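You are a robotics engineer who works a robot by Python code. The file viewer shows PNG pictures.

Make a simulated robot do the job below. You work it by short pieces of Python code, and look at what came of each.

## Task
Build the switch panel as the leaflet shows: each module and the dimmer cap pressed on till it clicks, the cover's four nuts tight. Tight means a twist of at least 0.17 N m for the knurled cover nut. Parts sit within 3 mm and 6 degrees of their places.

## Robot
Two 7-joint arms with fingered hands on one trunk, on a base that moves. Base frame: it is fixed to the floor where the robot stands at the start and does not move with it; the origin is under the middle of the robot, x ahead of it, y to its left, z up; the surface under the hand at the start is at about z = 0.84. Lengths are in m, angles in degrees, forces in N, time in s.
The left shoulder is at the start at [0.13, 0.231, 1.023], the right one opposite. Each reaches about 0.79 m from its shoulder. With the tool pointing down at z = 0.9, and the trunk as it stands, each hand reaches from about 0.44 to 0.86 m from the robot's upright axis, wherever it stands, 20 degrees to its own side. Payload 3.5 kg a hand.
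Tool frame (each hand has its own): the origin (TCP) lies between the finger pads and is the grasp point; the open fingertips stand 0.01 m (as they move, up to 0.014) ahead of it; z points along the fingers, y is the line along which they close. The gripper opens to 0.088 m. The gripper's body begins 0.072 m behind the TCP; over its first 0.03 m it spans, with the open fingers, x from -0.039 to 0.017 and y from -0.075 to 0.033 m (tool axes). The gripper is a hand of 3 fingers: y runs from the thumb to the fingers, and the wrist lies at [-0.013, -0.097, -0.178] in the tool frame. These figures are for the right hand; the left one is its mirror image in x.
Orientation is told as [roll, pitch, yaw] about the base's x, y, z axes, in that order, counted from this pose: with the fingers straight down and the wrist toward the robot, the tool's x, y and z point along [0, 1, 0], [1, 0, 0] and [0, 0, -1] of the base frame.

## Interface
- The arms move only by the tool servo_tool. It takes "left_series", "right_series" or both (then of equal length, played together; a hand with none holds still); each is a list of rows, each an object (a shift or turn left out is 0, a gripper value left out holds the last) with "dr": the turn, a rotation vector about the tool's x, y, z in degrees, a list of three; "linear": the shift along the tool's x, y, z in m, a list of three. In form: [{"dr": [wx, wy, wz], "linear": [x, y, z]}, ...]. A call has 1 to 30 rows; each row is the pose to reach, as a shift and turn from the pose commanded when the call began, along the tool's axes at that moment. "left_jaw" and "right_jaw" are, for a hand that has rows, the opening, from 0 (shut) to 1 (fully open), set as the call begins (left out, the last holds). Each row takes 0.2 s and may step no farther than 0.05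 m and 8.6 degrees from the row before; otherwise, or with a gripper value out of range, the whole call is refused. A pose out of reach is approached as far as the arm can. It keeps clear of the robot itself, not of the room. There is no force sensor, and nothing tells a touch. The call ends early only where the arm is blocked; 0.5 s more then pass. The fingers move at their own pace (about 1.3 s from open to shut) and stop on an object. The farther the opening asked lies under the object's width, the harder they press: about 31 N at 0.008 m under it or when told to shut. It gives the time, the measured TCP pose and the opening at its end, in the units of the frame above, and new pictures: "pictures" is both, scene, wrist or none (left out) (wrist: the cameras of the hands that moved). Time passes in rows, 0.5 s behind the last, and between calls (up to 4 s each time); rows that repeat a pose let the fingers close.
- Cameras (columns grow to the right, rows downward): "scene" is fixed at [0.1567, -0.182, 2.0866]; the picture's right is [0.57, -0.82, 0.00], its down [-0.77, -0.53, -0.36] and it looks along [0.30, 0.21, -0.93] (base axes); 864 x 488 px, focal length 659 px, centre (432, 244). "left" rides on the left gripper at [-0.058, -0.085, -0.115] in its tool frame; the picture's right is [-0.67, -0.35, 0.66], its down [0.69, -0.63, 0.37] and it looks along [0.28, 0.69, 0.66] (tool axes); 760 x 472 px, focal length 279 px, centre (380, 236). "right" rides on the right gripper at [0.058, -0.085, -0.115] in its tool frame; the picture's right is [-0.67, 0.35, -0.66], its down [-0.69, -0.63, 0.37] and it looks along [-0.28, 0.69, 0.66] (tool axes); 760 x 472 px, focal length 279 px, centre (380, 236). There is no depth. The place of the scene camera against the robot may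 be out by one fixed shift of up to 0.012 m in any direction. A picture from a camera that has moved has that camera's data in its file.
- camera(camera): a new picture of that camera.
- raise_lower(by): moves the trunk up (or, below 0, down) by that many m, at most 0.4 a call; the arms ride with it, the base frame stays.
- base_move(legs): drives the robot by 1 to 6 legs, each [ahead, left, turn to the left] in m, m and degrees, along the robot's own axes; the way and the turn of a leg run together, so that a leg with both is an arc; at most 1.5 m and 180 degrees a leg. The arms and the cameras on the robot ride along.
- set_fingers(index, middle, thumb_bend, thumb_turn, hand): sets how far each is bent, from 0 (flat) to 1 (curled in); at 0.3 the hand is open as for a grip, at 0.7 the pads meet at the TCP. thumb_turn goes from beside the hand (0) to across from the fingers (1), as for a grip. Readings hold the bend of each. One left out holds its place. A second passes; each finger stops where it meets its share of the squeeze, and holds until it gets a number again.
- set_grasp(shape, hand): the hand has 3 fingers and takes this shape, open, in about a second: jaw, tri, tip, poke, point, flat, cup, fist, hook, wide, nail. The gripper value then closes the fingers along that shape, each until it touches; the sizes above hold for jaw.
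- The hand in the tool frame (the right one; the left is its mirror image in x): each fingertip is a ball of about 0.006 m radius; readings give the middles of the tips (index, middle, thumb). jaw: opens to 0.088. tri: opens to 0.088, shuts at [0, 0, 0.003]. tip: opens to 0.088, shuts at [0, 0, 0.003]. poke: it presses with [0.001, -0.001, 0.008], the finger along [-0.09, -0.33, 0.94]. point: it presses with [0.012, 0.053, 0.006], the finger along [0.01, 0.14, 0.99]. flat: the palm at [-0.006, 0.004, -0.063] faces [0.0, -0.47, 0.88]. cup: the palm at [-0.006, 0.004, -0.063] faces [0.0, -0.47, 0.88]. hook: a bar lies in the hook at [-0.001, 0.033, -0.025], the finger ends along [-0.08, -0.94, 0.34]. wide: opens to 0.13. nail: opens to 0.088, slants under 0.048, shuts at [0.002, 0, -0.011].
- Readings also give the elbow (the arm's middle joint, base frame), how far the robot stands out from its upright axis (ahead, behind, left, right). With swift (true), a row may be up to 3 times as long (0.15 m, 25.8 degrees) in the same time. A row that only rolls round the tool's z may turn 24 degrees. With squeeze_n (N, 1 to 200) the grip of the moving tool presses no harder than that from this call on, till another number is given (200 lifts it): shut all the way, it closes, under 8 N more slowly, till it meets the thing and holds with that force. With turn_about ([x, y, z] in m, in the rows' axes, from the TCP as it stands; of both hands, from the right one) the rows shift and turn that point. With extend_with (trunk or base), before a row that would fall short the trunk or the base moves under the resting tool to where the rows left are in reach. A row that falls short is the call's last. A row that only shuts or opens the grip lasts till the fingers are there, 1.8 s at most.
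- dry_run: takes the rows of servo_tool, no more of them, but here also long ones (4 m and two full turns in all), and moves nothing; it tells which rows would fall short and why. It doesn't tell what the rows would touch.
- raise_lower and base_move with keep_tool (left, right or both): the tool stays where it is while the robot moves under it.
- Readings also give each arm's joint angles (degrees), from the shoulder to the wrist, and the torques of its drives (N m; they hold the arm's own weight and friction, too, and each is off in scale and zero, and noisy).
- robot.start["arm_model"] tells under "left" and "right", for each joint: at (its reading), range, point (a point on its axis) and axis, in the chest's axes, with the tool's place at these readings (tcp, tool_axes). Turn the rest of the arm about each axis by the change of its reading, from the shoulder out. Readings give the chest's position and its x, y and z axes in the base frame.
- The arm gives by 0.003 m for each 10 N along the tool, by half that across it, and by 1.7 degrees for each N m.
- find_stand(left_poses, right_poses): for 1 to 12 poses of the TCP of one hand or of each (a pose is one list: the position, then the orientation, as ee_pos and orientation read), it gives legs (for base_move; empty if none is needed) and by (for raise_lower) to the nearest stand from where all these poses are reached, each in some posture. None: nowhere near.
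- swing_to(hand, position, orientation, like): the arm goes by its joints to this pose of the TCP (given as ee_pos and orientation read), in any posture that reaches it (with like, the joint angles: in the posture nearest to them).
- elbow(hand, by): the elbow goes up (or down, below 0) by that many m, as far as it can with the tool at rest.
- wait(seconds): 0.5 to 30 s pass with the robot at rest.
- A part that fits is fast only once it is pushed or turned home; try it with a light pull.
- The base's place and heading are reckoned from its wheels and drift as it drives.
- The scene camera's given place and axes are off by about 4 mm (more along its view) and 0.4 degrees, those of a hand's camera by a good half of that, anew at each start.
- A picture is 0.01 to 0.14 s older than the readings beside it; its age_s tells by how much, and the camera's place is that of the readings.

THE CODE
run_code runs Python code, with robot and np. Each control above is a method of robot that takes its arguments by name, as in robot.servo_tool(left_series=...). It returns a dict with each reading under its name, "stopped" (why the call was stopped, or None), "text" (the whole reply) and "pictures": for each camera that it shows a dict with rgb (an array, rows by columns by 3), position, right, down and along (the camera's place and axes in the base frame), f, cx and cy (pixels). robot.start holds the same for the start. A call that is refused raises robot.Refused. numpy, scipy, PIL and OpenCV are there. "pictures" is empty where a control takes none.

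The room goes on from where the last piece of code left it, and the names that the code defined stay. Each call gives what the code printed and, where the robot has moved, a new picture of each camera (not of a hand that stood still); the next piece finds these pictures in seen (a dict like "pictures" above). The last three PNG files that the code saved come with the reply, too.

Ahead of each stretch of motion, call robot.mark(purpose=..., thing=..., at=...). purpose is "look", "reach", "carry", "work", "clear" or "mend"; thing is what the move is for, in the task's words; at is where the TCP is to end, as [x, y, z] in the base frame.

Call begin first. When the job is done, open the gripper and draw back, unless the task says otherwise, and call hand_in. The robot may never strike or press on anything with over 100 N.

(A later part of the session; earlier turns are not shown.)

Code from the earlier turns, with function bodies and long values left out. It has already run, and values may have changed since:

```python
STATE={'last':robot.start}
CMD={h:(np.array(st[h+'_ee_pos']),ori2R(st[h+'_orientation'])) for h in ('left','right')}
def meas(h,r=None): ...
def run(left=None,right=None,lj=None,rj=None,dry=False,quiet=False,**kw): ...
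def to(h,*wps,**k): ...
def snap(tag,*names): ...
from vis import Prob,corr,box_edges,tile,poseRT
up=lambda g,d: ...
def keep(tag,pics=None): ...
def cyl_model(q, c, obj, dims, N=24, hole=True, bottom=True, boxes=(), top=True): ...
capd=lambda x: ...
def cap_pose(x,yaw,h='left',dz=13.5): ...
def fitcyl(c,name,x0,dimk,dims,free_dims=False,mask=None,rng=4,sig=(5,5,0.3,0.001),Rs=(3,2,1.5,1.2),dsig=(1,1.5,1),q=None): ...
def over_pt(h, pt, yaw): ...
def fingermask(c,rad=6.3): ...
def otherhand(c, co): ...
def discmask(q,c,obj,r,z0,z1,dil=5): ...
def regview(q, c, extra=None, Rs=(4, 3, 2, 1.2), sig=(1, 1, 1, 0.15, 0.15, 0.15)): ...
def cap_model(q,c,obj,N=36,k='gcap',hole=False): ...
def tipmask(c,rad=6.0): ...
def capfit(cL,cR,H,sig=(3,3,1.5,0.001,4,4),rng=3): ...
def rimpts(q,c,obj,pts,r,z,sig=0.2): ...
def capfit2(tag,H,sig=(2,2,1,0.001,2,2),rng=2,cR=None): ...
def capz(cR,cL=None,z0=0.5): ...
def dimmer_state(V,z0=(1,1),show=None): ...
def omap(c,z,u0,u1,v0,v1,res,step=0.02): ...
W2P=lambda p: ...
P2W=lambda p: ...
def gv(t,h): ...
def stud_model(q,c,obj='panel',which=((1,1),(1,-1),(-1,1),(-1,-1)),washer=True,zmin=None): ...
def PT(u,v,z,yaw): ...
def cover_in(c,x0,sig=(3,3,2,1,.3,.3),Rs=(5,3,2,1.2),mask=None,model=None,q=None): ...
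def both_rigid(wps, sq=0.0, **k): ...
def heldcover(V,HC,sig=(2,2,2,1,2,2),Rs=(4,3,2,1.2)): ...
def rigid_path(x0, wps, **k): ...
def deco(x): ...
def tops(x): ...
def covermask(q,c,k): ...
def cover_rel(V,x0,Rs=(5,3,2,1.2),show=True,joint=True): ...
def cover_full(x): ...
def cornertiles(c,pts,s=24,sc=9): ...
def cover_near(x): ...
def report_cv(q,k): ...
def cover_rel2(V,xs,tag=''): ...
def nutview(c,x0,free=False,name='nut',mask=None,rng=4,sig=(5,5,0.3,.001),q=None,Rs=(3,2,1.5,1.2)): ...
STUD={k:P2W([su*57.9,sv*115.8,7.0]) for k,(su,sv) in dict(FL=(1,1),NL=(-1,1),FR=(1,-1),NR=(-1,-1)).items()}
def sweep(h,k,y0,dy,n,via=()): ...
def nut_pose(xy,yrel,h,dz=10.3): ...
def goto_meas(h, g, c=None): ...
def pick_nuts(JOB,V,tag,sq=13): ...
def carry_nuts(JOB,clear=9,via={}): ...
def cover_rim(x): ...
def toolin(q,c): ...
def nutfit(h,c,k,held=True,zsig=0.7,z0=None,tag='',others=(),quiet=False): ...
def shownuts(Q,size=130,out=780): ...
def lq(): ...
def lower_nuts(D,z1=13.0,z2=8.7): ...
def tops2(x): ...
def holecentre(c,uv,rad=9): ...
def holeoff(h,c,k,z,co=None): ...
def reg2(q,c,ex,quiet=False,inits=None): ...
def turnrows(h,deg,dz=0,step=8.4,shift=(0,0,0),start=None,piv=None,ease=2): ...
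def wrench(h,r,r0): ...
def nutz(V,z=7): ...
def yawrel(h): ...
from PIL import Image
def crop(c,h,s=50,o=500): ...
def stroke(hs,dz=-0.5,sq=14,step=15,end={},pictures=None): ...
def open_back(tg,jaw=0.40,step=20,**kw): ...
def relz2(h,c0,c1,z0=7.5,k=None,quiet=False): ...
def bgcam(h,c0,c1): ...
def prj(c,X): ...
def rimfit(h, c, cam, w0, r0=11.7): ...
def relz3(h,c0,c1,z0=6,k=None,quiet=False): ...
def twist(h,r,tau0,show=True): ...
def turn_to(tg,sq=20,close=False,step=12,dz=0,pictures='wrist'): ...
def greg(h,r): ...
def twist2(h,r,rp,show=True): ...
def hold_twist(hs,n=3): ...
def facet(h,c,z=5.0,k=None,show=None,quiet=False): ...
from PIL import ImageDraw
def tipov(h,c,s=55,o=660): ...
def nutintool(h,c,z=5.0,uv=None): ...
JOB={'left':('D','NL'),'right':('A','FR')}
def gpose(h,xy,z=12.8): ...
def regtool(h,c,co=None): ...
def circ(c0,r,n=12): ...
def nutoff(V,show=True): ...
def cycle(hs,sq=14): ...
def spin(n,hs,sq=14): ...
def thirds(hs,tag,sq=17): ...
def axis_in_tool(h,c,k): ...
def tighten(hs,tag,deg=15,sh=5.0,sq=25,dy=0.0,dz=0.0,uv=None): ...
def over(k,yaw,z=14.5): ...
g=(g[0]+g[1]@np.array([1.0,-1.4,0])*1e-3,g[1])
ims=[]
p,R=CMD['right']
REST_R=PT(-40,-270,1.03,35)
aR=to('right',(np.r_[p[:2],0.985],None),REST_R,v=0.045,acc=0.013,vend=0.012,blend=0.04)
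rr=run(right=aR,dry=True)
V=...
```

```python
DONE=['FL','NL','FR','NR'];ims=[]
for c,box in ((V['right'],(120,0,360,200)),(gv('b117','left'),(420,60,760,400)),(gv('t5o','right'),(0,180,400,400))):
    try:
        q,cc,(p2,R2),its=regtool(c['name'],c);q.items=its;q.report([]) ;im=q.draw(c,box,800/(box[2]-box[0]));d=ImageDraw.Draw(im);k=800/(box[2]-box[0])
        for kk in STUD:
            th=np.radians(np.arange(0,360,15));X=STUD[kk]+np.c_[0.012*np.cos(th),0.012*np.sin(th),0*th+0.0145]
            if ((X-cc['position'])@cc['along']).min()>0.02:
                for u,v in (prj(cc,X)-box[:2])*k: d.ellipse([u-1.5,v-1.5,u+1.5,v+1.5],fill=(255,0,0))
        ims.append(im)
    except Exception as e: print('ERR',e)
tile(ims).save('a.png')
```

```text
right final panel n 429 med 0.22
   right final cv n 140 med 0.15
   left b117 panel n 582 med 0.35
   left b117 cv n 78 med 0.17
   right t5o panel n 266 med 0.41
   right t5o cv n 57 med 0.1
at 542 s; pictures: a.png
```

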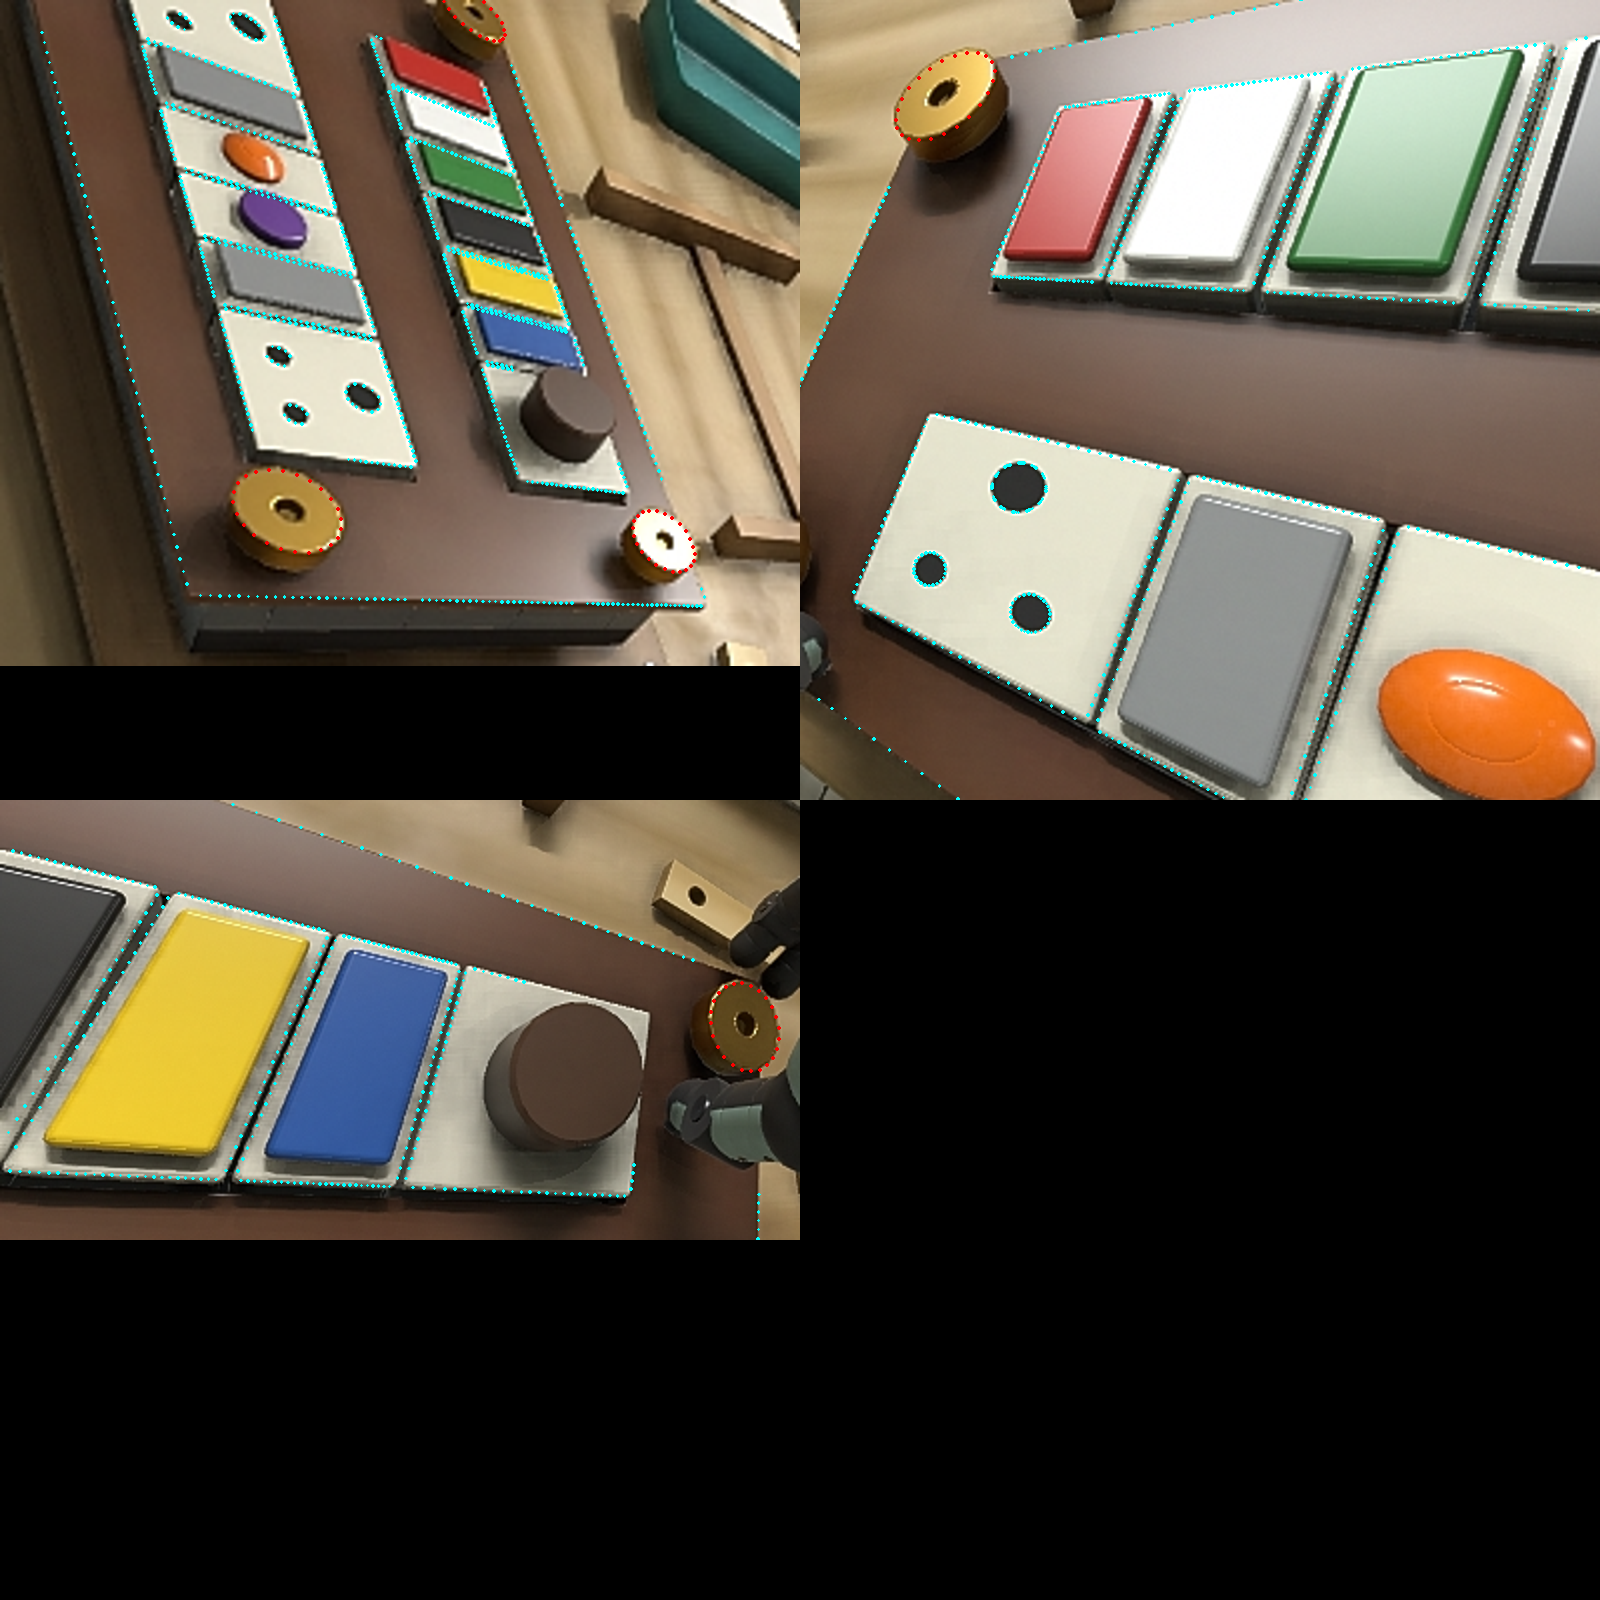

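Request:
hand_in()

```text
Handed in.
```

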